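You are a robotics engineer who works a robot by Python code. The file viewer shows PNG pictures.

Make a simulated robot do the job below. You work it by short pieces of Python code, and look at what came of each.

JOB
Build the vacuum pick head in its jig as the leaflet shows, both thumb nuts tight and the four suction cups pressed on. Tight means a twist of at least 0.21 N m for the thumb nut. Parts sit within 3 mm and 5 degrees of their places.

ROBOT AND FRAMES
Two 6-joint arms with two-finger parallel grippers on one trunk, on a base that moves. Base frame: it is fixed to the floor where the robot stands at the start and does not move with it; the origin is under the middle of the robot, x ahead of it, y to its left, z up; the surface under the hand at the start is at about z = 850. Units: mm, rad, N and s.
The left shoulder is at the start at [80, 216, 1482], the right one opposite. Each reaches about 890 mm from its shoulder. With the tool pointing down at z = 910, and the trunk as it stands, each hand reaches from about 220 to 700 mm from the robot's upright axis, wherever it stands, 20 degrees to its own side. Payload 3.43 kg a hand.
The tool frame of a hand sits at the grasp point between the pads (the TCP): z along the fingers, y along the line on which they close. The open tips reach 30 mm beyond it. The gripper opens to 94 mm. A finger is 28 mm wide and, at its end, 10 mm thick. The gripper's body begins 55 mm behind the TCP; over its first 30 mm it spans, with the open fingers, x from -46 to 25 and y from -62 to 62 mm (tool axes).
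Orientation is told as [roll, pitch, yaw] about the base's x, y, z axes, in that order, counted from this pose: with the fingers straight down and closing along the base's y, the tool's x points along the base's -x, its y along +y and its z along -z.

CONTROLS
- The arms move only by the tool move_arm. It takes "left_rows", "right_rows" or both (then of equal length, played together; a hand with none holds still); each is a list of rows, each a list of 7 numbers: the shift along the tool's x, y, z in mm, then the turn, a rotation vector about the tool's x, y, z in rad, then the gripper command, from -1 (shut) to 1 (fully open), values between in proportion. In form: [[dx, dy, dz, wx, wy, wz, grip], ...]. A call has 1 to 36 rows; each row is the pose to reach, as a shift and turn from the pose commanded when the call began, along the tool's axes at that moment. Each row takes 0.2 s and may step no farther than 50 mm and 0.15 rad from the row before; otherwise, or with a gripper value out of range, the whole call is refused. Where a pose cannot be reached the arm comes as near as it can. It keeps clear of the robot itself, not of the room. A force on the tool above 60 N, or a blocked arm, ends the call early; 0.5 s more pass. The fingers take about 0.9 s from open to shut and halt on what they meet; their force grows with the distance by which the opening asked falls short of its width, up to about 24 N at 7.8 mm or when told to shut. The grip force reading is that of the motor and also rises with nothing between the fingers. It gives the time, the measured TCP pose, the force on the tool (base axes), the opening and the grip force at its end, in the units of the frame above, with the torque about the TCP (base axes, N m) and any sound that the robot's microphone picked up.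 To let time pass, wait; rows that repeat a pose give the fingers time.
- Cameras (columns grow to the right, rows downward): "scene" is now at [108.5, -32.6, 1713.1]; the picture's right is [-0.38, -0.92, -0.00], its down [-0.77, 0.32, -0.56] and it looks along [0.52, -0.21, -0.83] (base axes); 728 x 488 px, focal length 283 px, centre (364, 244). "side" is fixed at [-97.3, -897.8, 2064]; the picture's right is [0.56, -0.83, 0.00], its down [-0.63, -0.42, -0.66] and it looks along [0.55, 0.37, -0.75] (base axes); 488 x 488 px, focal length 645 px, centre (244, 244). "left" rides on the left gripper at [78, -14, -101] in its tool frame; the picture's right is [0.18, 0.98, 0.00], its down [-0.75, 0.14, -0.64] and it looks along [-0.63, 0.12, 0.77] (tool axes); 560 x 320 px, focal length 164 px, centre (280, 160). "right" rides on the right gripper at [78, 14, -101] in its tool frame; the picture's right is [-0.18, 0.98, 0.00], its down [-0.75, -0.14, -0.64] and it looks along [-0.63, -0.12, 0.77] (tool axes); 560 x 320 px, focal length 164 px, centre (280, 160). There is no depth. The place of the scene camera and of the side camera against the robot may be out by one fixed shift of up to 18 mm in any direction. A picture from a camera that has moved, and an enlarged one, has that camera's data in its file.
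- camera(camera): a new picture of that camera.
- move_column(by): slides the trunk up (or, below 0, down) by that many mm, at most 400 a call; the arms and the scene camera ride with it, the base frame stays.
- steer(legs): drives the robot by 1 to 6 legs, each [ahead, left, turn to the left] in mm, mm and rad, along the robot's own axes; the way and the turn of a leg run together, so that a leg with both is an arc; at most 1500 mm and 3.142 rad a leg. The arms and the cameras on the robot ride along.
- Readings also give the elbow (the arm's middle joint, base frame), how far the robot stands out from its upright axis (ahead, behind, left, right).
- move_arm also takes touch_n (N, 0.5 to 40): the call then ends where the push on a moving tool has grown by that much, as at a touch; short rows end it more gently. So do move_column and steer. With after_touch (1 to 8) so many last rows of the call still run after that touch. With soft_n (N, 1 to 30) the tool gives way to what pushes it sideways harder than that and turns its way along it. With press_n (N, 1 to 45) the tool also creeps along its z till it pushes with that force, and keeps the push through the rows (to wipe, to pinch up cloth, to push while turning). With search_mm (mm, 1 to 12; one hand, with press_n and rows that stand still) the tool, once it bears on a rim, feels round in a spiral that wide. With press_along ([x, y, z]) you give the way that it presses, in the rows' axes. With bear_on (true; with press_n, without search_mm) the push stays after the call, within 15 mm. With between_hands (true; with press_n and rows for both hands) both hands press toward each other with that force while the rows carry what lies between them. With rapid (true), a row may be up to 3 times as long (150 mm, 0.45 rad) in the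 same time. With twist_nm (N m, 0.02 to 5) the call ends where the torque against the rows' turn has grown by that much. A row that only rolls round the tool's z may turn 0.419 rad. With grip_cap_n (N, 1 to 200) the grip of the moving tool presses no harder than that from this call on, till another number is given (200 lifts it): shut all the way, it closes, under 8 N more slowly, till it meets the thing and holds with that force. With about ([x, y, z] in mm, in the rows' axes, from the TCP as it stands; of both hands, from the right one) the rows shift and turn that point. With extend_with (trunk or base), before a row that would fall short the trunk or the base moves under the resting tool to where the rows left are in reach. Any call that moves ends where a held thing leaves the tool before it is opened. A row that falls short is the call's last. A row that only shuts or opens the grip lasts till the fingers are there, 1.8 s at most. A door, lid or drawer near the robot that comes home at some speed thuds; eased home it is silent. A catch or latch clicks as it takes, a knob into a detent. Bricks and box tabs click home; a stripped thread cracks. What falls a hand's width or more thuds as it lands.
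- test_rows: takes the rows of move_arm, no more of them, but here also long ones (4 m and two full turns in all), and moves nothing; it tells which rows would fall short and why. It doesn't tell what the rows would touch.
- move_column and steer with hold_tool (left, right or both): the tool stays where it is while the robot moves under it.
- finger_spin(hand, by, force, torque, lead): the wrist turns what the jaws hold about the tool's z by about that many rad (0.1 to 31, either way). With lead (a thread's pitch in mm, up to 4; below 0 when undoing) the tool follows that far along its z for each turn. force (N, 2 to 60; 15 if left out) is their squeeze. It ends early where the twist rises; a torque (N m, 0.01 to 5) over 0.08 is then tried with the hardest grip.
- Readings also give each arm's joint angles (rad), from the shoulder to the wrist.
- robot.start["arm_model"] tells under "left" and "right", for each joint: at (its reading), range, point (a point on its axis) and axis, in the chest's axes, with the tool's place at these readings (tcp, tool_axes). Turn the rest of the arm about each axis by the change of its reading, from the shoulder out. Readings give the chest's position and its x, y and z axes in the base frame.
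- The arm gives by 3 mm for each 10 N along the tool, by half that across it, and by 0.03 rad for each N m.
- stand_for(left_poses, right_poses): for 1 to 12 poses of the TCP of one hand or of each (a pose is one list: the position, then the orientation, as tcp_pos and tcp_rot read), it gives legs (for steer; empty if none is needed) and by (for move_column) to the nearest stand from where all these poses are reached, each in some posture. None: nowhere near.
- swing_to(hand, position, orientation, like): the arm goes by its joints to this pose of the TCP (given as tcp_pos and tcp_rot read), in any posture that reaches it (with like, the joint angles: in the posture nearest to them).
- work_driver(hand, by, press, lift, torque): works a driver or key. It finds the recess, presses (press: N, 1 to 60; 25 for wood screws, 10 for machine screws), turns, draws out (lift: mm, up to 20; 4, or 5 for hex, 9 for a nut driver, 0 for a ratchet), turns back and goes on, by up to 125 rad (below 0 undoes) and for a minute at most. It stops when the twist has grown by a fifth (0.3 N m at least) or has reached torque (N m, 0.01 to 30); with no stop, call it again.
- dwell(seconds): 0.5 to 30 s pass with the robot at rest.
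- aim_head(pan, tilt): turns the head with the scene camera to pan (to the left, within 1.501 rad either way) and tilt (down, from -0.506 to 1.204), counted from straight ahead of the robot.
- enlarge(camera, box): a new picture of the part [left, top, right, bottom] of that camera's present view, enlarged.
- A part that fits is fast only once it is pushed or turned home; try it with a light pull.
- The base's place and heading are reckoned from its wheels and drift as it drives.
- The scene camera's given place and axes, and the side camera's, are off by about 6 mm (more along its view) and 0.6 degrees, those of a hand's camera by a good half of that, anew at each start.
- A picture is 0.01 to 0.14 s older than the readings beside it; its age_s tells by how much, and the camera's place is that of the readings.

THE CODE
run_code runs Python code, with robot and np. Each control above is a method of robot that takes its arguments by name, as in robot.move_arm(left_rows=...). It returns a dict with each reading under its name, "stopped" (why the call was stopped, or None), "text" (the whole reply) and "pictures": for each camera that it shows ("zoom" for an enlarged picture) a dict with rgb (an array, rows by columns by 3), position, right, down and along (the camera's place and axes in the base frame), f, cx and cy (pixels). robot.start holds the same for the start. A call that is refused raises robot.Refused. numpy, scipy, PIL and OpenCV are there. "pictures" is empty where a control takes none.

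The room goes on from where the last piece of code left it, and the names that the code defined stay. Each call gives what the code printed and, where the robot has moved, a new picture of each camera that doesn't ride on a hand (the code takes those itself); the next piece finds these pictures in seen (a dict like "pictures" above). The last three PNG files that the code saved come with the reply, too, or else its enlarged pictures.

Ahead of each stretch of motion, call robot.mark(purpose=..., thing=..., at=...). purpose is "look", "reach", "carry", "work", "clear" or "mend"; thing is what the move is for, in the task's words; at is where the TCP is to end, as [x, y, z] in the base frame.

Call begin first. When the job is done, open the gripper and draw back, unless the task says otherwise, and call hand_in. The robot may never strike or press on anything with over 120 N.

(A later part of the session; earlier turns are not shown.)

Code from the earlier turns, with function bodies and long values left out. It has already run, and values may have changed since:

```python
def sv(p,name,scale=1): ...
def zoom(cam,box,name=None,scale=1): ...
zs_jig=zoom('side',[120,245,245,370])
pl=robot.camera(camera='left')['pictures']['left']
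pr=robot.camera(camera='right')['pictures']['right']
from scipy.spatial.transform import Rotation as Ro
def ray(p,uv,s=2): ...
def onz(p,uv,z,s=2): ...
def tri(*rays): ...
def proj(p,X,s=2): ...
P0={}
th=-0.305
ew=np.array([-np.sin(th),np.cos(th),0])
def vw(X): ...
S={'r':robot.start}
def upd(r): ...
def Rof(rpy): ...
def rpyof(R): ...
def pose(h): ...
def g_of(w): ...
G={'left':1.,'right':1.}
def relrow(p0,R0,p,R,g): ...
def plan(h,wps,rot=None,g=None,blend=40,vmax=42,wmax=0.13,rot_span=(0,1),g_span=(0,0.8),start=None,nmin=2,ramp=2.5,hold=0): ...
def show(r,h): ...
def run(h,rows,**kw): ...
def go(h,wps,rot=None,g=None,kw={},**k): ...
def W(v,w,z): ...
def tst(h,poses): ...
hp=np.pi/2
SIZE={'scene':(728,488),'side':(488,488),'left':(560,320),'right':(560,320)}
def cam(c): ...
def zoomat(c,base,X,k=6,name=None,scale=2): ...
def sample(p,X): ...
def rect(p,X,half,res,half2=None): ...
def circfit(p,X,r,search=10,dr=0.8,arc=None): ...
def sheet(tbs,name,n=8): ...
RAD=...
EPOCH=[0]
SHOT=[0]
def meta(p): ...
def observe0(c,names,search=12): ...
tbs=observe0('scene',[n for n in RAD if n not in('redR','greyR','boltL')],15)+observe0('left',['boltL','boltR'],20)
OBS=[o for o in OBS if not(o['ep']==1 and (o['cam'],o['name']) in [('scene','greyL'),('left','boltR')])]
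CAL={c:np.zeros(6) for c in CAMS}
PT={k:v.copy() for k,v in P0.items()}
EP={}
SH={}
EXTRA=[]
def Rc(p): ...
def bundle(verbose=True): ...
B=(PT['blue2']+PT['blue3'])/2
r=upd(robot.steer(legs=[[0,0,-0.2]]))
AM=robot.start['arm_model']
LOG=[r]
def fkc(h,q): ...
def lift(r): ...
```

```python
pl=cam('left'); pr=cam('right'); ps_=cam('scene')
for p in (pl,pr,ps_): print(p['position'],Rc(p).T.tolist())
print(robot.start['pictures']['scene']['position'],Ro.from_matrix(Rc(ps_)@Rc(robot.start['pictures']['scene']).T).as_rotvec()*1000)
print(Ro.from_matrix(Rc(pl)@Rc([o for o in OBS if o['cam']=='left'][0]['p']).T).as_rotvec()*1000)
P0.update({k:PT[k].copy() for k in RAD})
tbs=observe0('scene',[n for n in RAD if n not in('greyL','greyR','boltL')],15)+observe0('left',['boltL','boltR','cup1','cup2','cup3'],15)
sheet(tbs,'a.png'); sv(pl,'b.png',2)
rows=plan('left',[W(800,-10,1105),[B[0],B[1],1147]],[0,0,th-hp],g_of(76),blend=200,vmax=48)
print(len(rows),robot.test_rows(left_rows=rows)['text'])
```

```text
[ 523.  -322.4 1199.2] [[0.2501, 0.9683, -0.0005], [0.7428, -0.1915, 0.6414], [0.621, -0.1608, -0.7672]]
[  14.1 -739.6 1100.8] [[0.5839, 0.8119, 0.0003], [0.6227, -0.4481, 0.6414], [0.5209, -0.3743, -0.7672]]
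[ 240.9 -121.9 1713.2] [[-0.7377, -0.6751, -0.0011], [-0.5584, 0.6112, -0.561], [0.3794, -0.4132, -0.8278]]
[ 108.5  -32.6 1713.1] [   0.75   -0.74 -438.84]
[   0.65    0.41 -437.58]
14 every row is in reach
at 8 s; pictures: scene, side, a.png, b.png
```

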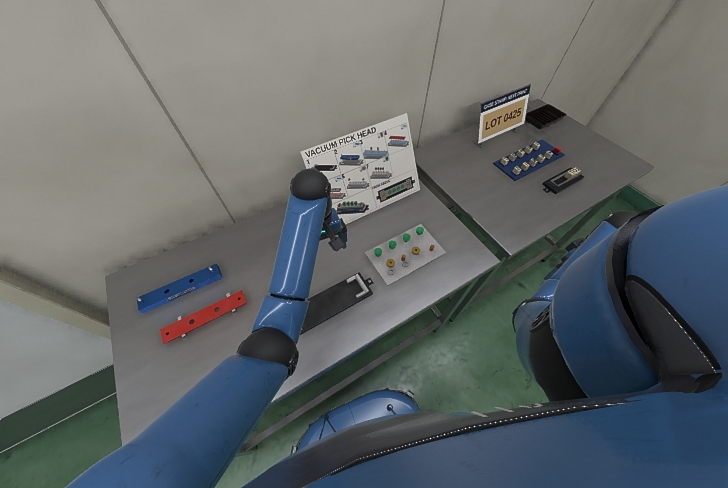

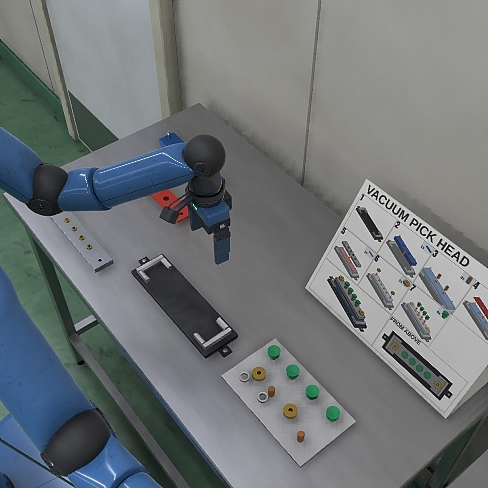

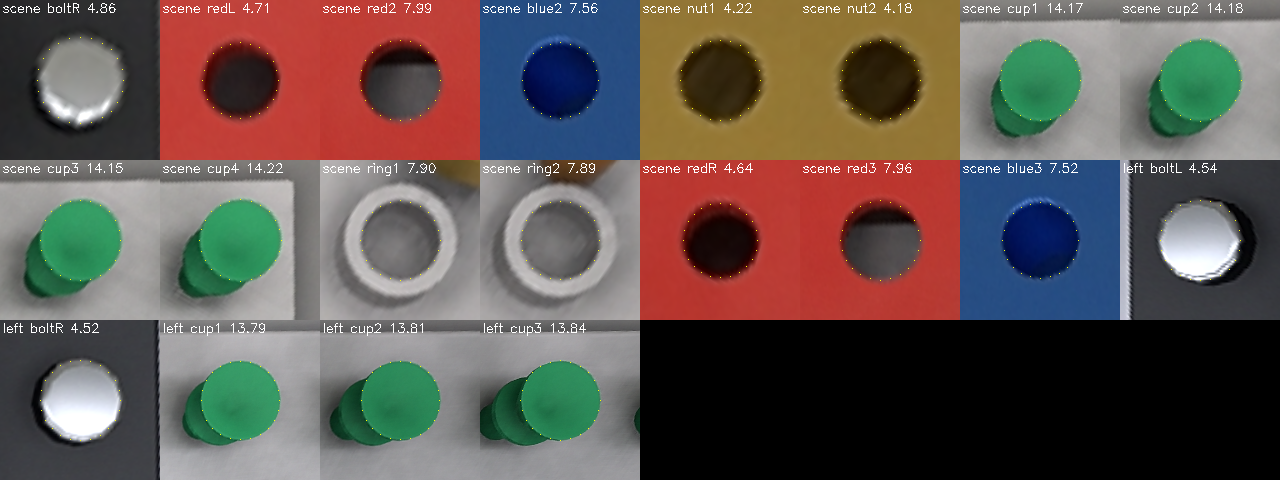

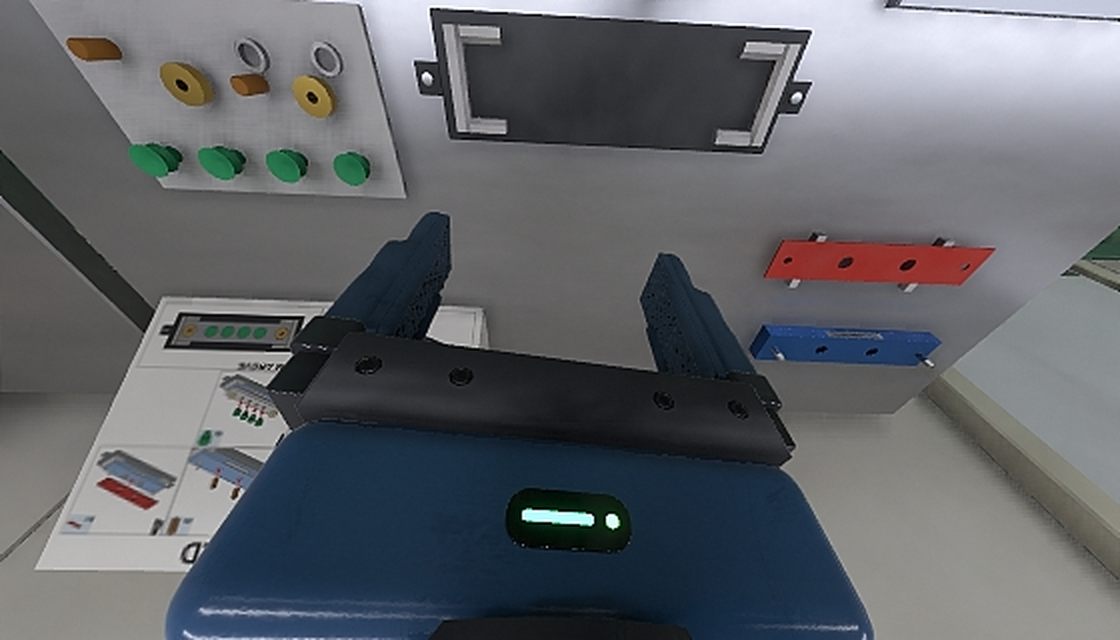

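```python
SHOT[0]-=1
tbs=observe0('left',['nut1','nut2','ring1','ring2','cup4','redL','red2','red3','redR','blue2','blue3'],14)
sheet(tbs,'a.png')
bundle()
def cor(c,p,shot=None):
    x=CAL[c]+(SH.get(shot,np.zeros(6)) if shot else 0); R=Rc(p); q=dict(p)
    pos=p['position']+R@x[:3]; R=R@Ro.from_rotvec(x[3:]*1e-3).as_matrix()
    if c=='side':
        e=EP[0]; Rz=Ro.from_rotvec([0,0,e[2]*1e-3]).as_matrix(); pos=Rz@pos+[e[0],e[1],0]; R=Rz@R
    q.update(position=pos,right=R[:,0],down=R[:,1],along=R[:,2]); return q
J=(PT['boltL']+PT['boltR'])/2
shotL2=SHOT[0]
zl_jL=zoomat('left',pl,J+125*ew,4); zl_jR=zoomat('left',pl,J-125*ew,4)
zl_pin1=zoomat('left',pl,W(632,-412,875),6); zl_pin2=zoomat('left',pl,W(614,-520,875),6); zl_cup4=zoomat('left',pl,PT['cup4']-[0,0,10],6,'b.png'); zl_nut2=zoomat('left',pl,PT['nut2'],6,'c.png')
```

```text
cost 20.3 rms 0.04 worst [('left', 'boltR', 3, 0.21), ('scene', 'boltR', 7, 0.18), ('scene', 'boltR', 4, 0.14), ('left', 'boltR', 8, 0.12)]
scene [-6.32  0.98  5.88 -8.87  1.96  2.72] +- [2.6  2.34 5.24 1.92 2.31 2.98]
side [-1.35 -1.1  12.28  2.31  1.52 -2.85] +- [4.46 2.91 8.99 1.65 2.65 2.88]
left [-0.29  0.75 -4.55 -5.47 -0.06 -0.93] +- [1.93 1.91 2.83 2.03 2.38 2.78]
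right [ 0. -0.  0. -0. -0. -0.] +- [2. 2. 3. 5. 5. 5.]
ep {0: array([-1.06, -2.71, 12.36]), 1: array([-0.34, -1.12,  4.42])}
blue2 [914.34 319.76 868.14] +- [4.28 3.63 2.89]
blue3 [913.9  243.61 868.14] +- [4.09 3.29 2.89]
boltL [621.38  60.52 852.45] +- [2.83 2.53 2.85]
boltR [ 624.4  -264.49  852.45] +- [2.67 2.17 2.85]
cup1 [ 695.2  -342.    880.26] +- [2.74 2.45 2.77]
cup2 [ 695.79 -402.17  880.25] +- [2.79 2.67 2.77]
cup3 [ 696.37 -462.33  880.26] +- [2.85 2.92 2.77]
cup4 [ 696.9  -522.44  880.28] +- [2.94 3.2  2.77]
greyL [532.06 336.28 859.9 ] +- [3.25 3.92 2.86]
greyR [534.67 119.88 859.9 ] +- [2.84 2.83 2.85]
nut1 [ 640.92 -358.92  869.38] +- [2.72 2.43 2.81]
nut2 [ 637.84 -463.07  869.38] +- [2.84 2.84 2.81]
red2 [775.75 274.48 860.96] +- [3.64 3.41 2.87]
red3 [776.43 198.27 860.96] +- [3.46 3.05 2.87]
redL [775.03 344.58 860.97] +- [3.81 3.76 2.87]
redR [777.04 128.03 860.97] +- [3.31 2.76 2.86]
ring1 [ 615.01 -342.76  860.36] +- [2.71 2.35 2.84]
ring2 [ 615.6  -402.93  860.38] +- [2.77 2.56 2.84]
at 8 s; pictures: a.png, b.png, c.png
```

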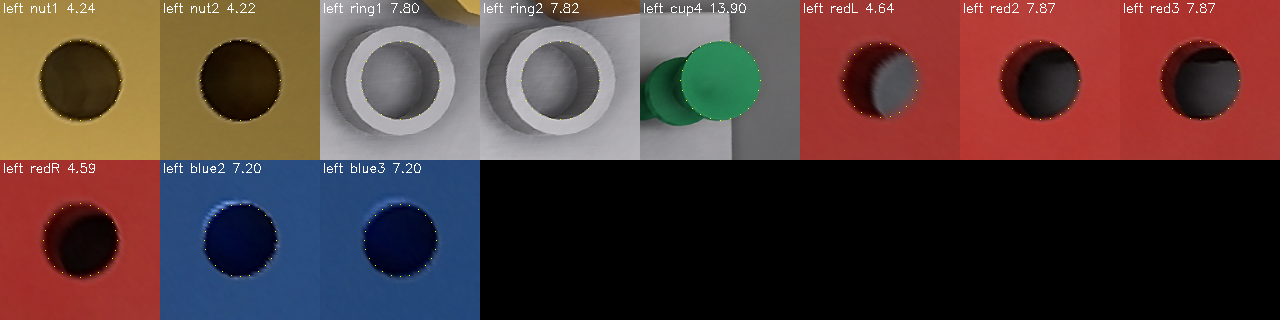

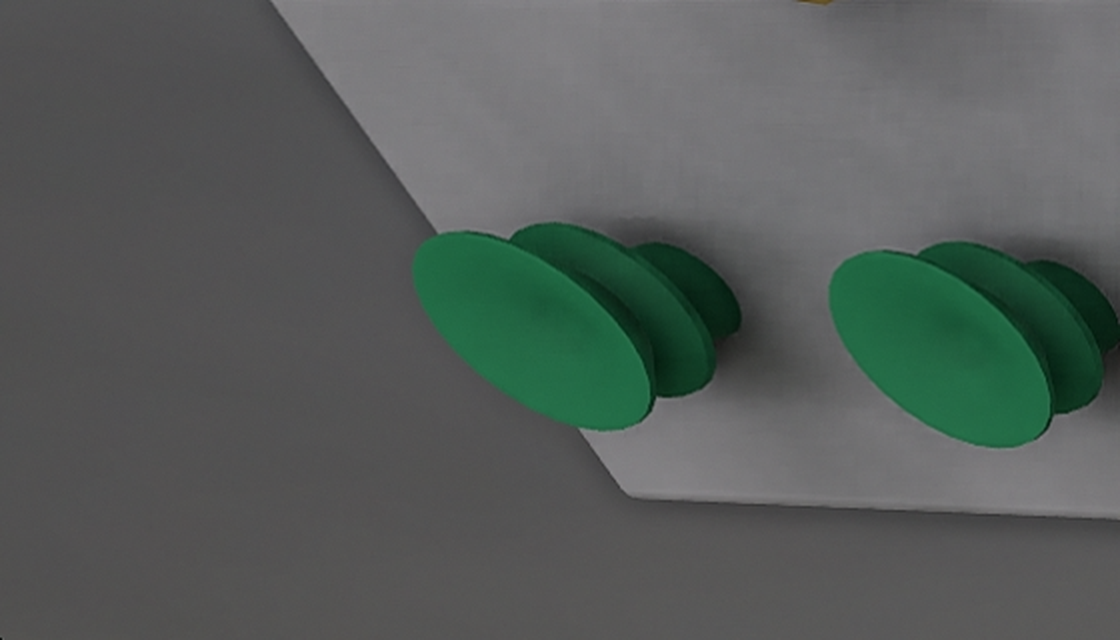

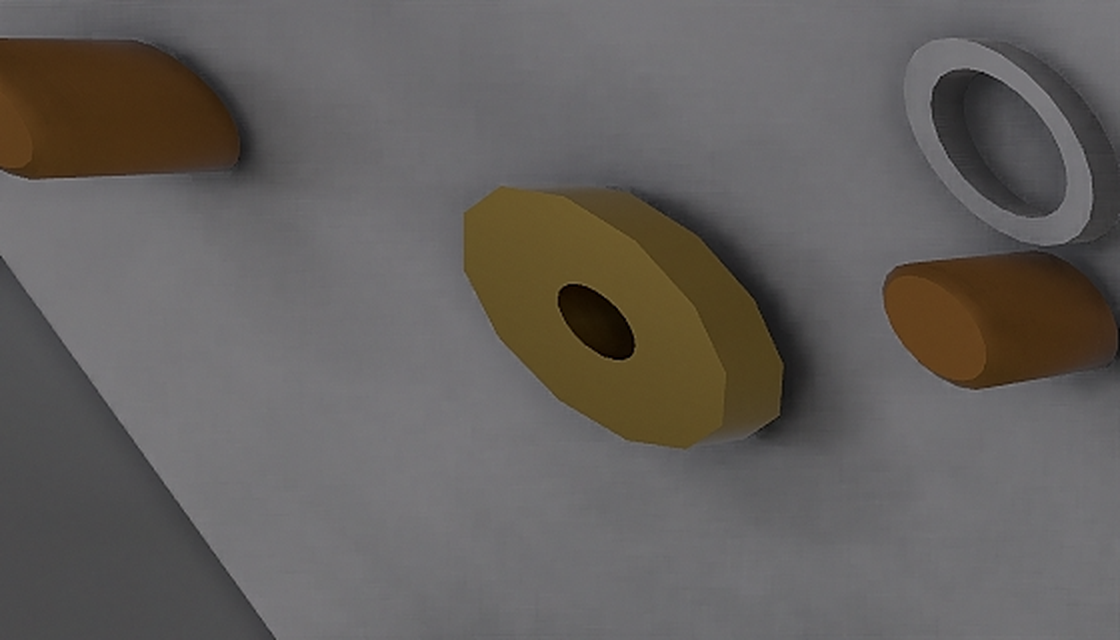

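```python
def chest():
    c=np.mean([np.array(r['chest position'])-[0,0,lift(r)] for r in LOG],0)
    R=Ro.from_matrix(np.array([r['chest axes'] for r in LOG]).transpose(0,2,1)).mean().as_matrix(); return c,R
def fk(h,r=None):
    r=r or S['r']; c,R=chest(); p,Rt=fkc(h,r[h+'_joint angles']); return c+[0,0,lift(r)]+R@p,R@Rt
CMD={h:fk(h) for h in('left','right')}
def pose(h): return CMD[h]
def meas(h): return np.array(S['r'][h+'_tcp_pos'],float),Rof(S['r'][h+'_tcp_rot'])
KNOWN=set(robot.start.keys())|{'stops so far'}
def show(r,h):
    p,R=fk(h)
    print('t',r.get('time'),'stop',r.get('stopped'),'| read',vw(r[h+'_tcp_pos']),'fk',vw(p),'cmd',vw(CMD[h][0]),'| rot read',np.array(r[h+'_tcp_rot'])*1e3,'fk',(rpyof(R)*1e3).round(),'cmd',(rpyof(CMD[h][1])*1e3).round(),'\n   F',r[h+'_wrist_force'],'T',r[h+'_torque'],'w',r[h+'_grip_width'],'gf',r[h+'_gripper_force'],'lift',lift(r))
    for l in r['text'].split('\n'):
        if l.split(':')[0] not in KNOWN: print('  >',l)
def run(h,rows,**kw):
    r=upd(robot.move_arm(**{h+'_rows':rows},**kw)); LOG.append({k:v for k,v in r.items() if k!='pictures'}); G[h]=rows[-1][6]
    p,R=CMD[h]; l=np.array(rows[-1])
    if r.get('stopped') or 'commanded pose' in r['text'] or any(k in kw for k in('press_n','soft_n')): CMD[h]=fk(h)
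    else: CMD[h]=(p+R@l[:3],R@Ro.from_rotvec(l[3:6]).as_matrix())
    show(r,h); return r
def column(by,h='left',**kw):
    r=upd(robot.move_column(by=by,**kw)); LOG.append(r)
    for k in CMD:
        if kw.get('hold_tool') not in (k,'both'): CMD[k]=(CMD[k][0]+[0,0,by],CMD[k][1])
    show(r,h); return r
def mark(purpose,thing,at): robot.mark(purpose=purpose,thing=thing,at=[round(float(x),1) for x in at])
def yaw_of(a,b): d=PT[a]-PT[b]; return np.arctan2(d[1],d[0])-hp
B=(PT['blue2']+PT['blue3'])/2; yb=yaw_of('blue2','blue3')
mark('reach','blue body of the vacuum pick head',[B[0],B[1],884])
r=go('left',[W(800,-10,1105),[B[0],B[1],1147]],[0,0,yb-hp],g_of(76),blend=200,vmax=48)
print(r['pictures'].keys())
pl=cam('left'); sv(pl,'b.png',2); print(pl['position'])
```

```text
t 11.0 stop None | read [ 915.06  282.63 1147.1 ] fk [ 914.39  282.12 1147.01] cmd [ 914.12  281.68 1147.  ] | rot read [    0.     0. -1877.] fk [    0.     0. -1877.] cmd [    0.     0. -1882.] 
   F [0.8, 1.2, -0.2] T [0.0, 0.03, 0.02] w 76.8 gf 0.0 lift 0.0
  > left joints allow a turn about the tool's z of: [1.222, -4.712]
dict_keys([])
[ 968.1   73.8 1247.7]
at 11 s; pictures: scene, side, b.png
```

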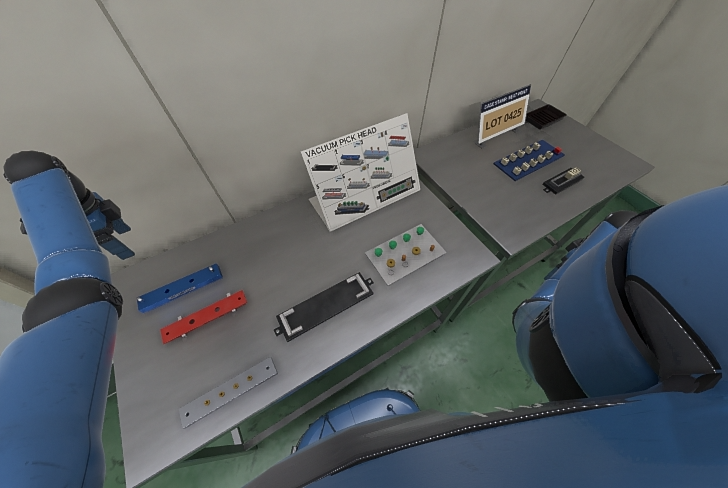

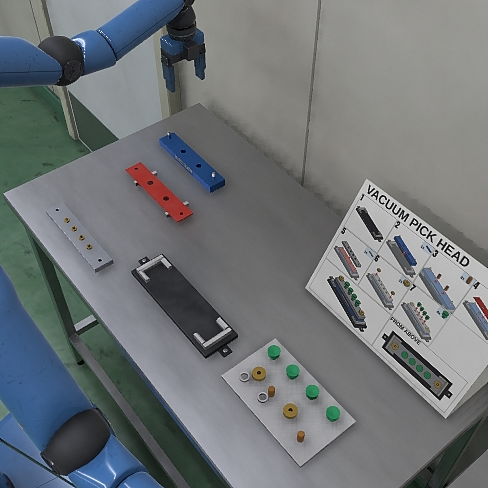

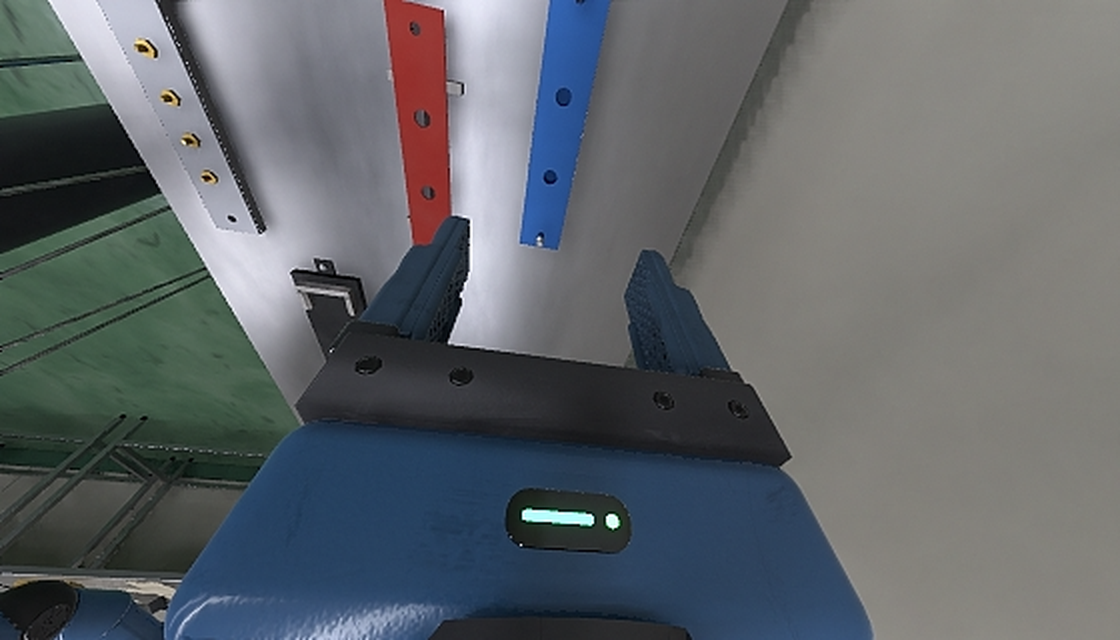

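```python
MOUNT={'left':np.array([78,-14,-101.]),'right':np.array([78,14,-101.])}
def fixp(c,p):
    if c in MOUNT:
        q=dict(p); t,R=fk(c); q['position']=0.85*(t+R@MOUNT[c])+0.15*np.array(p['position']); return q
    return p
def zat(c,X,k=6,name=None,scale=2,base=None):
    base=base or cam(c)
    return fixp(c,zoomat(c,cor(c,base),X,k,name,scale))
def observe(c,names,search=6,new=True):
    base=cam(c); tbs=[]
    if new: SHOT[0]+=1
    for n in names:
        dist=np.linalg.norm(PT[n]-base['position']); k=float(np.clip(SIZE[c][1]/(base['f']*(RAD[n]*2+search)*2.6/dist),1.2,6))
        p=zat(c,PT[n],k,base=base); q=cor(c,p); C,r,s,tb=circfit(q,PT[n],RAD[n],search)
        OBS.append(dict(cam=c,name=n,p=meta(p),uv=proj(q,C,1),ep=0 if c=='side' else EPOCH[0],shot=SHOT[0])); tbs.append((f'{c} {n} {r:.2f}',tb))
    return tbs
def drop(*pairs):
    OBS[:]=[o for o in OBS if (o['shot'],o['name']) not in pairs]
RAD.update(greyL=4.6,greyR=4.6,redL=4.7,redR=4.7,blue2=7.5,blue3=7.5)
tbs=observe('left',['blue2','blue3','red2','red3','redL','greyR'],10)+observe('scene',['greyL','greyR','boltL','boltR','blue2','cup4'])
sheet(tbs,'a.png'); bundle(('blue','bolt'))
zc_jig2=zat('scene',J,5,'c.png'); shotC2=SHOT[0]
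r=column(-212)
pl=cam('left'); sv(pl,'b.png',2); print(pl['position'],fixp('left',pl)['position'])
```

```text
cost 24.9 rms 0.03 worst [('left', 'boltR', 3, 0.22), ('left', 'boltR', 8, 0.15), ('scene', 'boltR', 7, 0.15), ('scene', 'boltR', 4, 0.14)]
scene [-7.05  2.39  4.16 -8.78  0.08  0.1 ] +- [2.43 1.9  4.56 1.38 1.8  2.36]
side [-0.39 -2.54 11.84  2.28 -0.58 -5.29] +- [4.02 2.39 7.22 1.14 2.08 2.26]
left [ 1.92  0.73 -4.74 -5.39  2.29 -3.45] +- [1.29 1.53 2.56 1.36 1.85 2.21]
right [-0. -0. -0.  0. -0.  0.] +- [2. 2. 3. 5. 5. 5.]
ep {0: array([-0.72, -2.87, 12.24]), 1: array([ 0.02, -1.16,  4.31])}
blue2 [913.1  323.43 867.81] +- [1.23 1.8  2.25]
blue3 [912.91 247.2  867.8 ] +- [1.06 1.53 2.24]
boltL [620.54  62.88 852.2 ] +- [1.69 1.54 2.17]
boltR [ 624.58 -262.47  852.19] +- [1.95 1.37 2.17]
t 14.2 stop None | read [913.99 282.71 936.9 ] fk [914.26 282.34 935.13] cmd [914.12 281.68 935.  ] | rot read [    1.    -2. -1885.] fk [    0.     0. -1886.] cmd [    0.     0. -1882.] 
   F [-0.1, -0.2, 0.1] T [0.0, -0.01, 0.02] w 76.8 gf 0.0 lift -212.0
[ 967.7   74.3 1036.7] [ 967.67   73.4  1036.23]
at 14 s; pictures: scene, side, a.png, c.png, b.png
```

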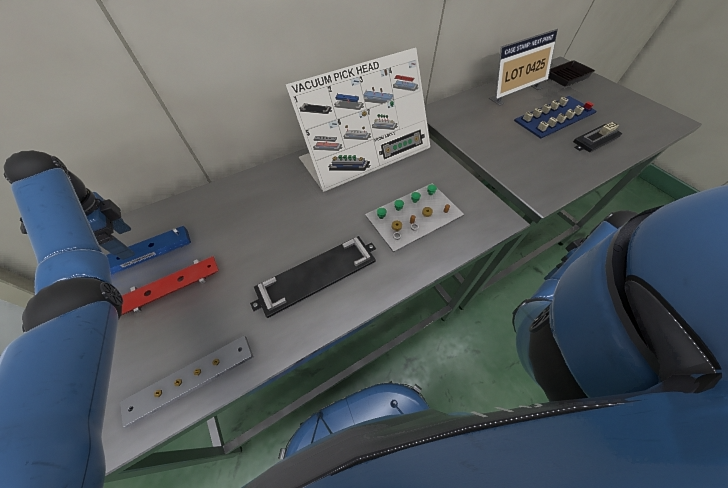

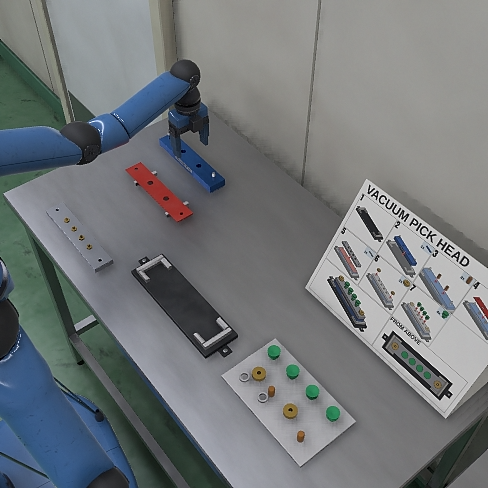

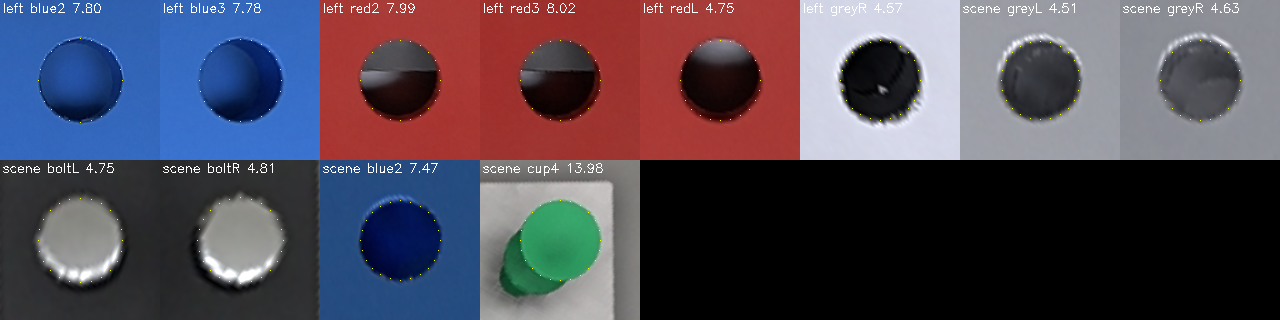

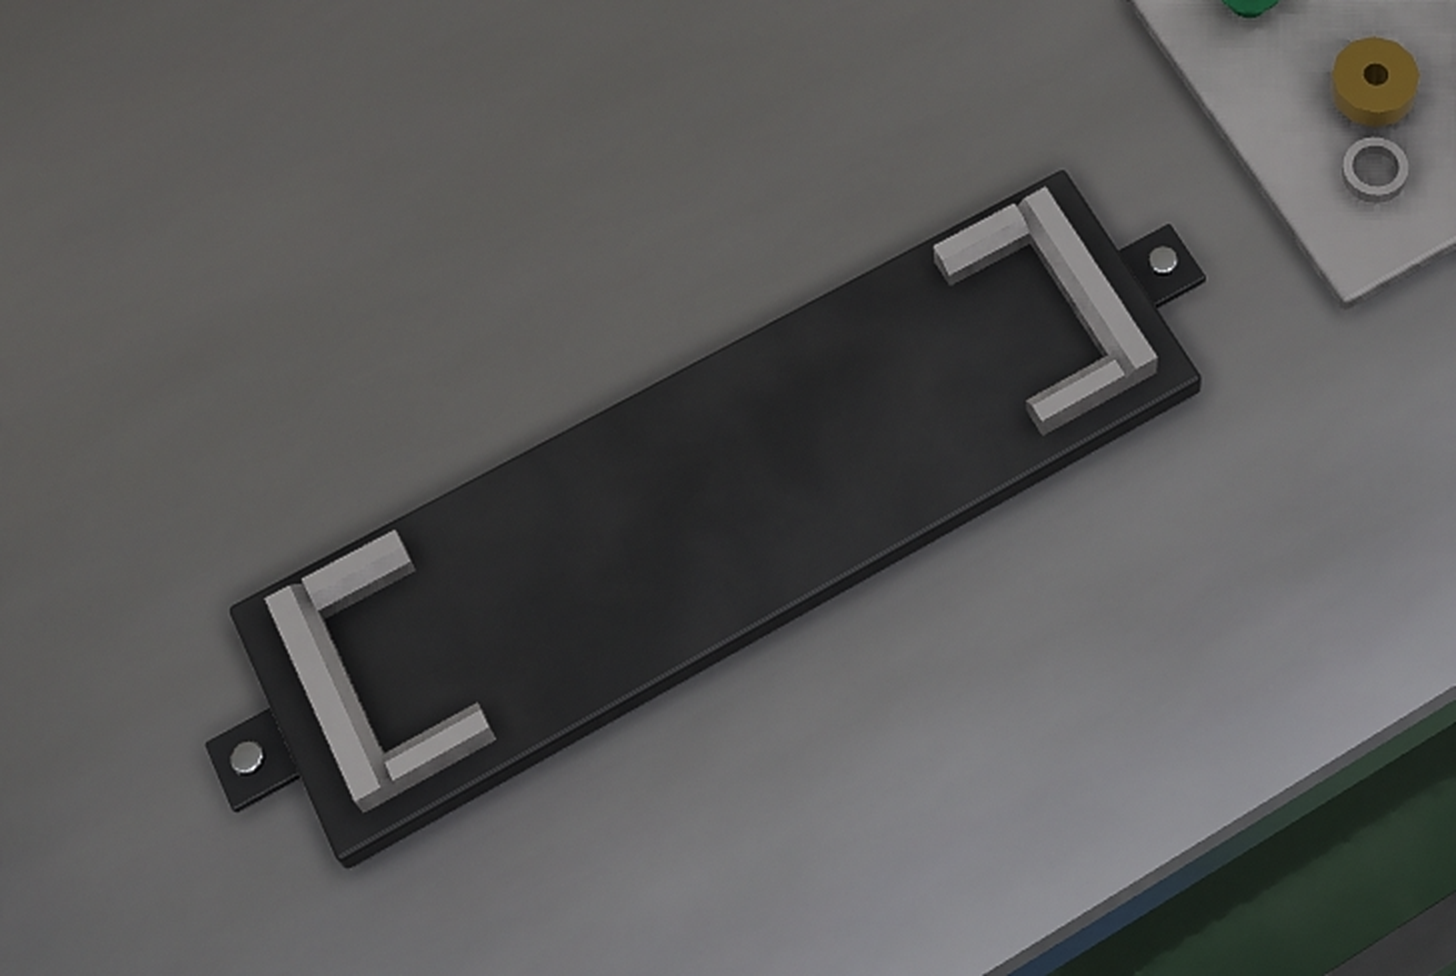

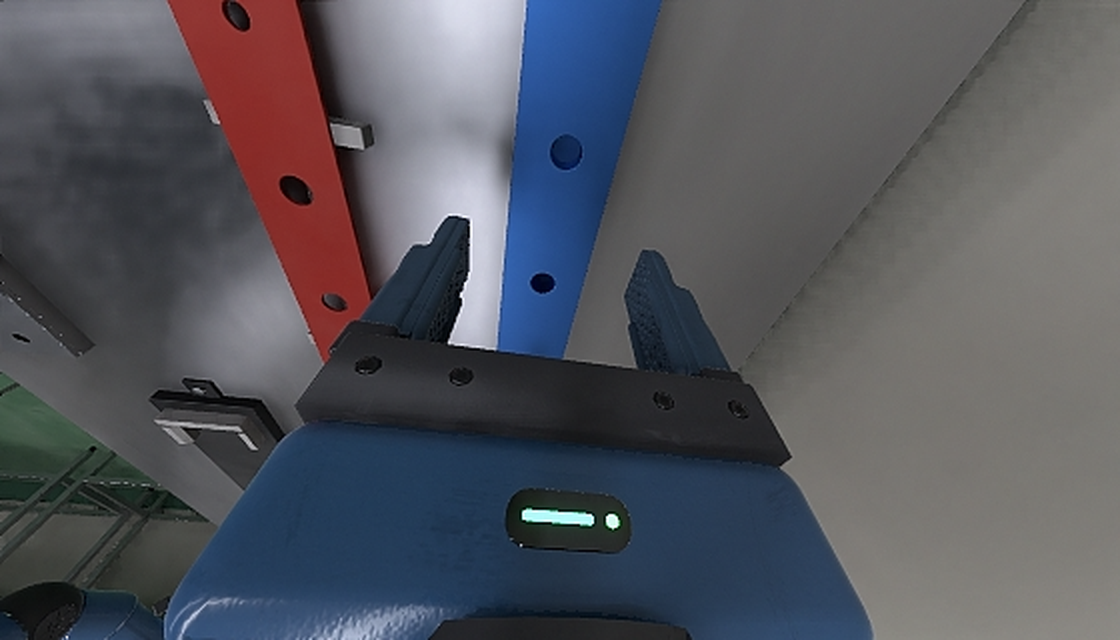

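```python
tbs=observe('left',['blue2','blue3','red2','red3','redL','greyR'],6); shotL4=SHOT[0]
tbs+=observe('scene',['greyL','greyR','boltL','boltR','blue3','red2','red3','redR','cup1','cup2','cup3','cup4','nut1','nut2','ring1','ring2']); shotC4=SHOT[0]
EXTRA[:]=[]
sheet(tbs,'a.png'); bundle(('blue','bolt','cup'))
zc_jig4=zat('scene',J,4); zc_pin1=zat('scene',W(632,-408,875),6); zc_pin2=zat('scene',W(614,-518,875),6); zc_grey4=zat('scene',(PT['greyL']+PT['greyR'])/2,4)
zl_f=fixp('left',zoom('left',[200,90,357,180],'b.png',2))
zs_f=zat('side',fk('left')[0]-[0,0,30],5,'c.png',2)
```

```text
cost 26.2 rms 0.03 worst [('left', 'boltR', 3, 0.2), ('left', 'boltR', 8, 0.17), ('scene', 'red2', 2, 0.13), ('scene', 'boltR', 12, 0.13)]
scene [-7.44  4.06  6.61 -8.58  0.03 -0.27] +- [2.17 1.89 2.97 1.1  1.72 2.34]
side [-0.21 -1.48 14.45  2.1  -0.83 -5.53] +- [3.9  2.35 4.25 0.94 2.03 2.22]
left [ 2.08 -0.53 -2.55 -5.01  2.37 -3.75] +- [1.27 1.66 2.14 1.05 1.84 2.19]
right [ 0.  0. -0.  0. -0. -0.] +- [2. 2. 3. 5. 5. 5.]
ep {0: array([-0.6 , -3.3 , 12.29]), 1: array([ 0.05, -1.44,  4.38])}
blue2 [913.23 323.44 865.29] +- [1.19 1.03 2.5 ]
blue3 [913.05 247.21 865.29] +- [1.01 0.89 2.5 ]
boltL [620.87  62.86 849.75] +- [1.14 1.22 2.5 ]
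boltR [ 625.05 -262.41  849.75] +- [1.16 1.33 2.5 ]
cup1 [ 696.17 -339.71  877.54] +- [1.15 1.26 2.49]
cup2 [ 696.99 -399.95  877.54] +- [1.26 1.34 2.49]
cup3 [ 697.79 -460.16  877.54] +- [1.37 1.44 2.49]
cup4 [ 698.53 -520.32  877.56] +- [1.5  1.54 2.49]
at 14 s; pictures: a.png, b.png, c.png
```

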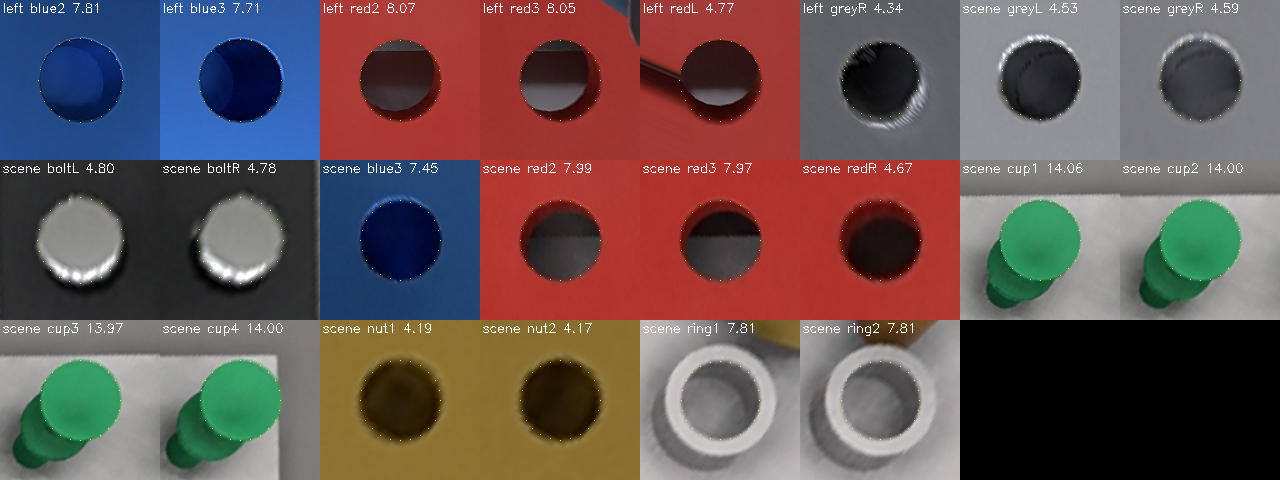

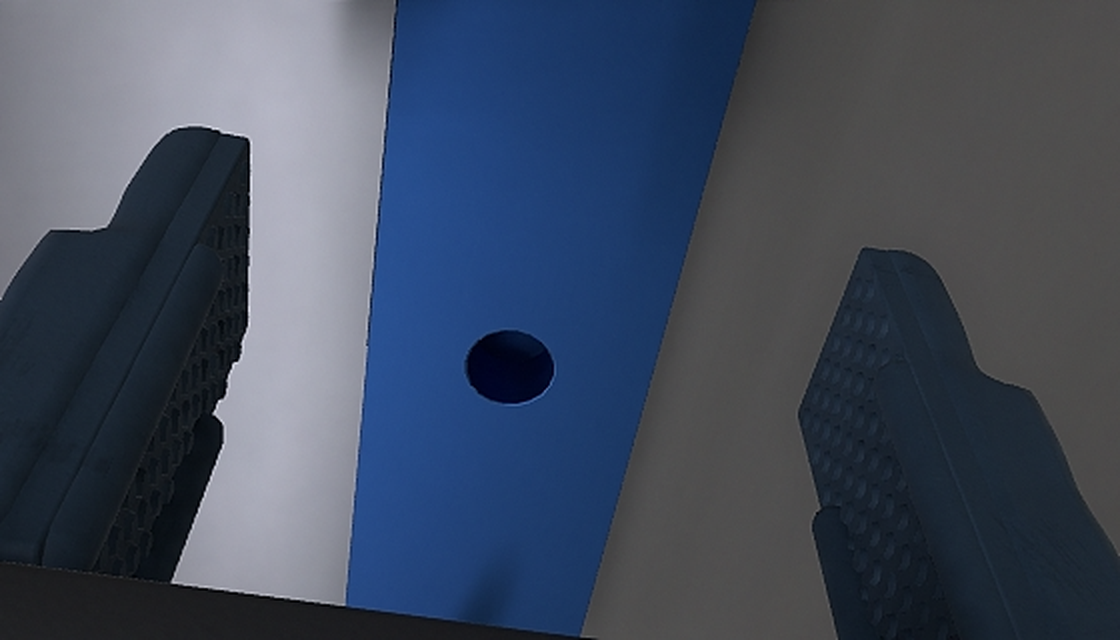

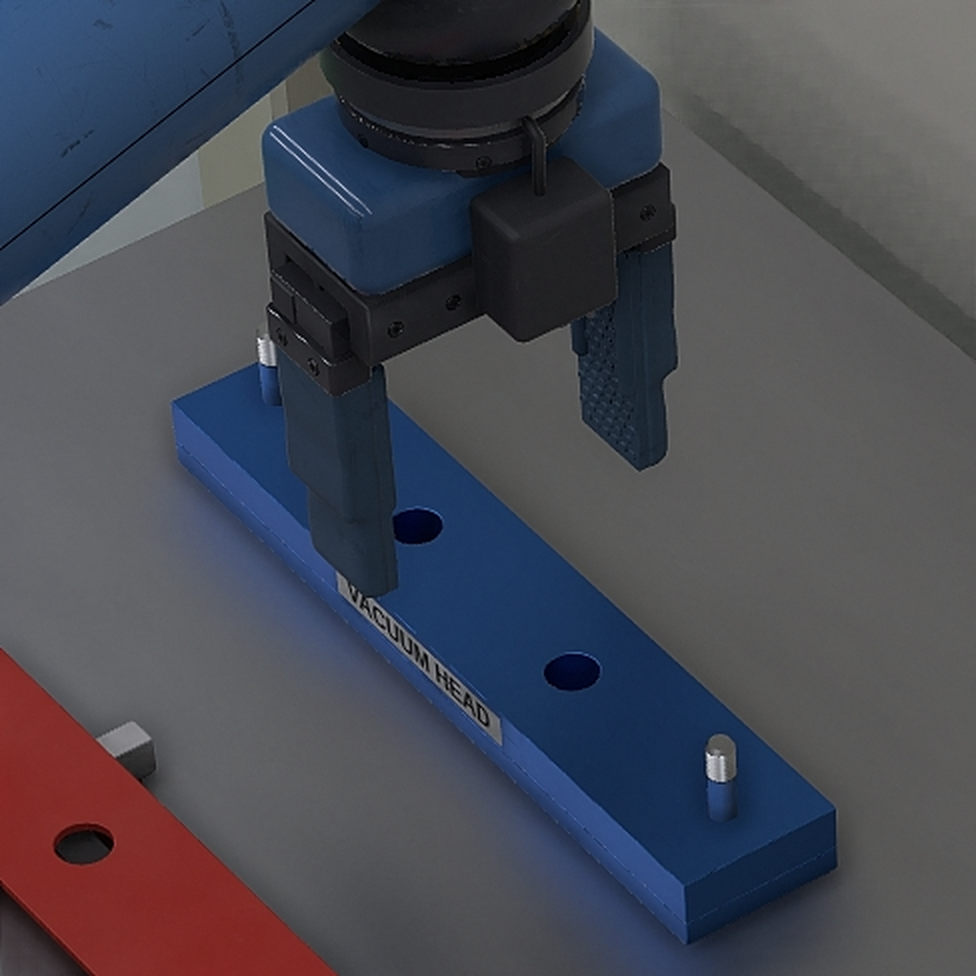

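```python
def tool_pic(h,q):
    t,R=fk(h); q=dict(q); q.update(position=R.T@(q['position']-t),right=R.T@q['right'],down=R.T@q['down'],along=R.T@q['along']); return q
qt=tool_pic('left',cor('left',zl_f)); qs=tool_pic('left',cor('side',zs_f))
print(qt['position'],Rc(tool_pic('left',zl_f)).T.round(4).tolist())
for uv in [(249,139),(248,325),(863,248),(798,412)]: print(onz(qt,uv,30))
print(tri(ray(qt,(863,248)),ray(qs,(582,418))),tri(ray(qt,(798,412)),ray(qs,(639,470))))
q=cor('side',zs_f); zt=PT['blue2'][2]
cs=[vw(onz(q,uv,zt)) for uv in [(172,402),(685,886),(836,810)]]; print(cs)
def height_on(q,uv,X,s=2):
    o,d=ray(q,uv,s); t=((X-o)[:2]@d[:2])/(d[:2]@d[:2]); return (o+t*d)[2]
print('table',height_on(q,(687,944),onz(q,(685,886),zt)),height_on(q,(837,866),onz(q,(836,810),zt)))
st=onz(q,(723,810),zt); print('stud',vw(st),height_on(q,(720,743),st),height_on(q,(721,772),st))
q=cor('scene',zc_jig2,shotC2); q2=cor('side',zs_jig)
for n,a,b in [('wall top NR',(1157,357),(668,799)),('wall top FR',(1046,187),(872,665)),('wall top NL',(358,805),(128,186)),('wall top FL',(265,597),(325,75)),('floor NR',(1155,371),(669,820)),('floor tipNL',(496,738),(209,298)),('floor in FR',(951,286),(753,611)),('floor in FL',(415,567),(381,198))]:
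    x,e=tri(ray(q,a),ray(q2,b)); print(n,vw(x),e)
```

```text
[  80.55  -12.38 -102.7 ] [[0.1854, 0.9827, -0.0011], [-0.754, 0.1416, -0.6414], [-0.6301, 0.1197, 0.7672]]
[ 17.75 -38.84  30.  ]
[ -8.22 -38.58  30.  ]
[17.91 37.29 30.  ]
[-8.02 37.22 30.  ]
(array([15.6 , 39.28, 34.74]), [0.2, 0.2]) (array([-11.54,  39.39,  35.09]), [0.3, 0.3])
[array([888.69, 410.09, 865.29]), array([888.31, 160.06, 865.29]), array([937.41, 159.28, 865.29])]
table 844.0204737596955 844.766420692262
stud [913.47 177.67 865.29] 889.3854508825905 879.0236470763762
wall top NR [ 589.41 -238.49  866.92] [0.1, 0.1]
wall top FR [ 660.5  -237.62  867.01] [0.2, 0.2]
wall top NL [584.74  37.4  867.63] [0.7, 0.7]
wall top FL [657.04  38.49 867.67] [0.2, 0.2]
floor NR [ 589.57 -238.12  855.74] [0.1, 0.1]
floor tipNL [586.14  -5.16 855.78] [0.2, 0.2]
floor in FR [ 649.76 -195.3   854.42] [0.4, 0.4]
floor in FL [648.21  -4.45 855.98] [0.2, 0.2]
at 14 s; pictures: none, as the robot has not moved
```

```python
t4,R4=fk('left')
for n,a,b in [('tipA',(863,248),(582,418)),('tipB',(798,412),(639,470))]:
    PT[n]=tri(ray(cor('left',zl_f),a),ray(cor('side',zs_f),b))[0]
    OBS.append(dict(cam='left',name=n,p=meta(zl_f),uv=np.array(a)/2,ep=2,shot=shotL4,sg=0.3))
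    OBS.append(dict(cam='side',name=n,p=meta(zs_f),uv=np.array(b)/2,ep=0,shot=1,sg=0.4))
def finger_con(c,ptool,uvs):
    R=Rc(ptool); pos=ptool['position']; d=np.array([[(u/2-ptool['cx'])/ptool['f'],(v/2-ptool['cy'])/ptool['f'],1] for u,v in uvs])
    def f(P,C):
        x=C[c]; o=pos+R@x[:3]; D=(R@Ro.from_rotvec(x[3:]*1e-3).as_matrix()@d.T).T
        X=o+D*((30-o[2])/D[:,2])[:,None]
        return X[:,:2].mean(0)/0.25
    return f
ptL=meta(tool_pic('left',zl_f))
EXTRA[:]=[finger_con('left',ptL,[(249,139),(248,325),(863,248),(798,412)]),
          lambda P,C:((R4.T@((P['tipA']+P['tipB'])/2-t4))[2]-30)/0.5]
bundle()
```

```text
cost 31.6 rms 0.04 worst [('side', 'tipB', 1, 0.29), ('side', 'tipA', 1, 0.22), ('left', 'boltR', 3, 0.19), ('left', 'boltR', 8, 0.18)]
scene [-8.44 -0.28  6.85 -8.92 -0.28 -1.32] +- [1.13 1.07 1.9  1.08 1.12 1.29]
side [ 0.83 -6.72 18.25  1.77 -1.83 -6.17] +- [2.27 1.57 3.07 0.92 1.36 1.37]
left [ 1.92  3.97 -4.12 -4.61  2.94 -4.63] +- [0.32 0.32 1.01 1.02 1.08 1.27]
right [-0. -0. -0. -0. -0. -0.] +- [2. 2. 3. 5. 5. 5.]
ep {0: array([-0.86, -5.5 , 12.24]), 1: array([-0.55, -2.38,  4.37])}
blue2 [913.57 321.43 870.41] +- [0.5  0.67 0.55]
blue3 [913.48 245.51 870.42] +- [0.44 0.58 0.55]
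boltL [622.66  61.61 855.13] +- [0.64 0.65 0.67]
boltR [ 627.18 -262.33  855.13] +- [0.84 0.74 0.67]
cup1 [ 698.09 -339.23  882.83] +- [0.85 0.77 0.69]
cup2 [ 698.96 -399.22  882.83] +- [0.92 0.85 0.69]
cup3 [ 699.82 -459.19  882.83] +- [0.99 0.93 0.69]
cup4 [ 700.63 -519.11  882.86] +- [1.07 1.02 0.7 ]
greyL [532.38 336.13 862.45] +- [0.78 0.96 0.6 ]
greyR [535.99 120.45 862.44] +- [0.7  0.76 0.6 ]
nut1 [ 644.07 -356.35  872.03] +- [0.91 0.82 0.69]
nut2 [ 641.46 -460.19  872.03] +- [1.04 0.95 0.7 ]
red2 [775.47 275.5  863.53] +- [0.5  0.66 0.54]
red3 [776.54 199.57 863.52] +- [0.45 0.59 0.54]
redL [774.48 345.4  863.5 ] +- [0.56 0.75 0.54]
redR [777.49 129.61 863.51] +- [0.45 0.53 0.55]
ring1 [ 618.16 -340.35  863.02] +- [0.92 0.82 0.69]
ring2 [ 619.03 -400.33  863.04] +- [0.99 0.89 0.69]
tipA [953.83 295.64 905.5 ] +- [0.57 0.68 0.57]
tipB [953.69 268.63 905.14] +- [0.54 0.66 0.57]
at 14 s; pictures: none, as the robot has not moved
```

```python
B=(PT['blue2']+PT['blue3'])/2; yb=yaw_of('blue2','blue3')
J=(PT['boltL']+PT['boltR'])/2; yj=yaw_of('boltL','boltR'); print(yb,yj,vw(J))
mark('reach','blue body of the vacuum pick head',[B[0],B[1],884.5])
rows=plan('left',[[B[0],B[1],884.5]],[0,0,yb-hp],g_of(66),vmax=20)
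print(robot.test_rows(left_rows=rows)['text'])
r=run('left',rows+[rows[-1][:6]+[-1]])
pl=cam('left'); sv(pl,'b.png',2)
```

```text
-0.3062330810905931 -0.29105803581406975 [ 624.92 -100.36  855.13]
every row is in reach
t 16.3 stop None | read [913.78 283.38 885.2 ] fk [914.42 283.79 885.33] cmd [913.52 283.47 884.5 ] | rot read [   -3.     0. -1877.] fk [    0.     0. -1877.] cmd [    0.     0. -1877.] 
   F [-1.3, 0.2, 0.7] T [-0.01, 0.03, 0.01] w 49.8 gf 23.9 lift -212.0
  > left joints allow a turn about the tool's z of: [1.222, -4.712]
at 16 s; pictures: scene, side, b.png
```

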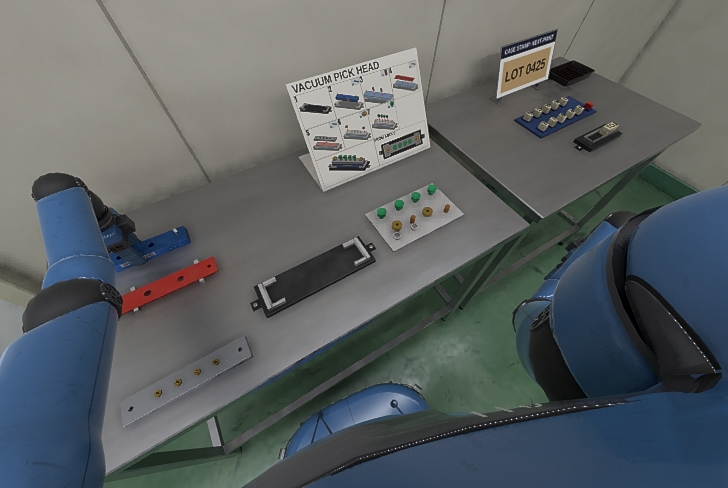

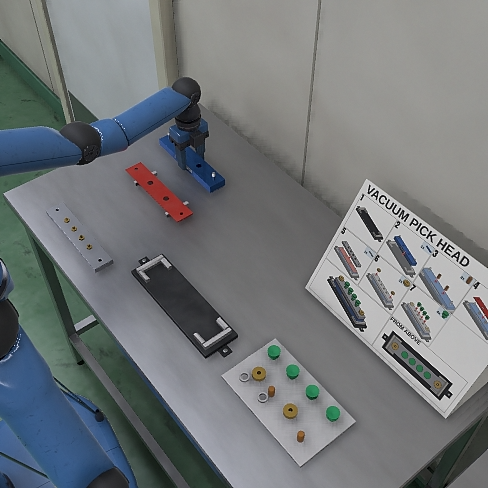

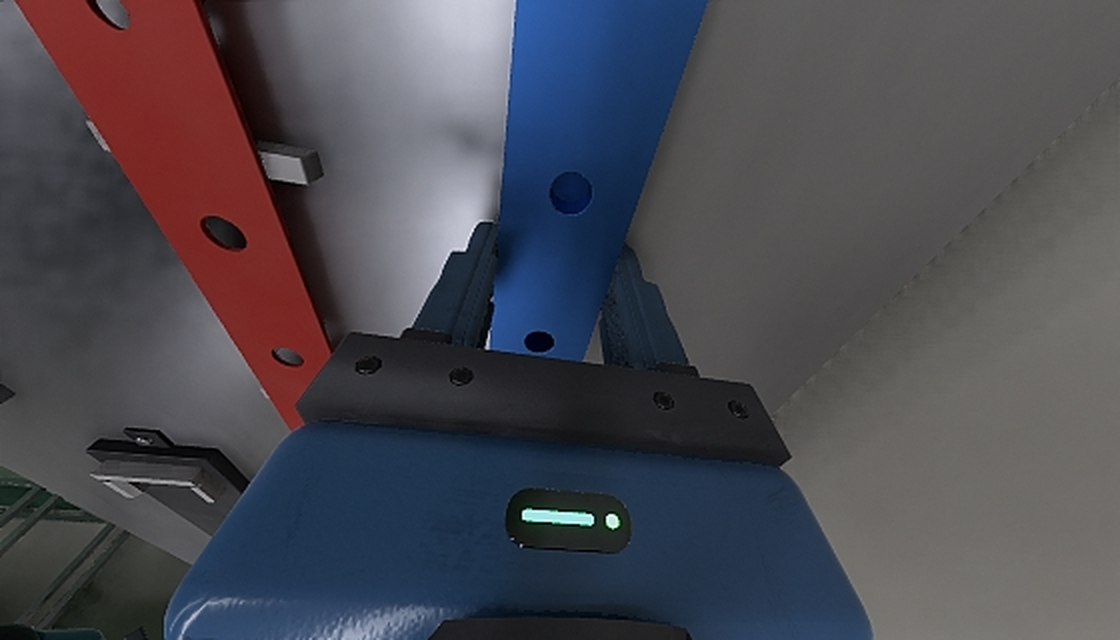

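```python
def inhand(h,Xt,r,search=4,k=3,dr=0.8,arc=None):
    t,R=fk(h); X=t+R@np.array(Xt,float); q=cor(h,zat(h,X,k)); C,rr,s,tb=circfit(q,X,r,search,dr,arc)
    return R.T@(C-t),rr,tb
t,R=fk('left'); zb_t=(R.T@(PT['blue2']-t))[2]
a=inhand('left',[38,0,zb_t],7.7); b=inhand('left',[-38,0,zb_t],7.7); print(a[:2],b[:2])
tbs=[('a',a[2]),('b',b[2])]+observe('left',['red2','red3'],4)
mark('carry','blue body into the jig',[J[0],J[1],896])
r=column(167)
rows=plan('left',[[J[0],J[1],965],[J[0],J[1],916]],[0,0,yj-hp],blend=120,vmax=40,rot_span=(0,0.8))
tt=robot.test_rows(left_rows=rows)['text']; print(len(rows),tt)
if 'every row' in tt and r['left_grip_width']>45:
    r=run('left',rows)
    a=inhand('left',[38,0,zb_t],7.7); b=inhand('left',[-38,0,zb_t],7.7); print(a[:2],b[:2]); tbs+=[('a',a[2]),('b',b[2])]
sheet(tbs,'a.png'); sv(cam('left'),'b.png',2); zs=zat('side',J+[0,0,30],3.5,'c.png')
```

```text
(array([37.38, -0.62, 14.92]), np.float64(7.81607902566114)) (array([-39.12,  -0.65,  14.92]), np.float64(7.594175493689562))
t 19.1 stop the held thing left the tool; the commanded pose is now the measured one | read [ 914.92  285.42 1054.6 ] fk [ 913.85  285.4  1054.26] cmd [ 913.52  283.47 1051.5 ] | rot read [   -1.     2. -1875.] fk [    2.     2. -1874.] cmd [    0.     0. -1877.] 
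   F [-0.1, 0.2, -0.6] T [0.0, 0.02, -0.01] w 0.3 gf 12.0 lift -46.0
  > heard: thud
16 every row is in reach
at 19 s; pictures: scene, side, a.png, b.png, c.png
```

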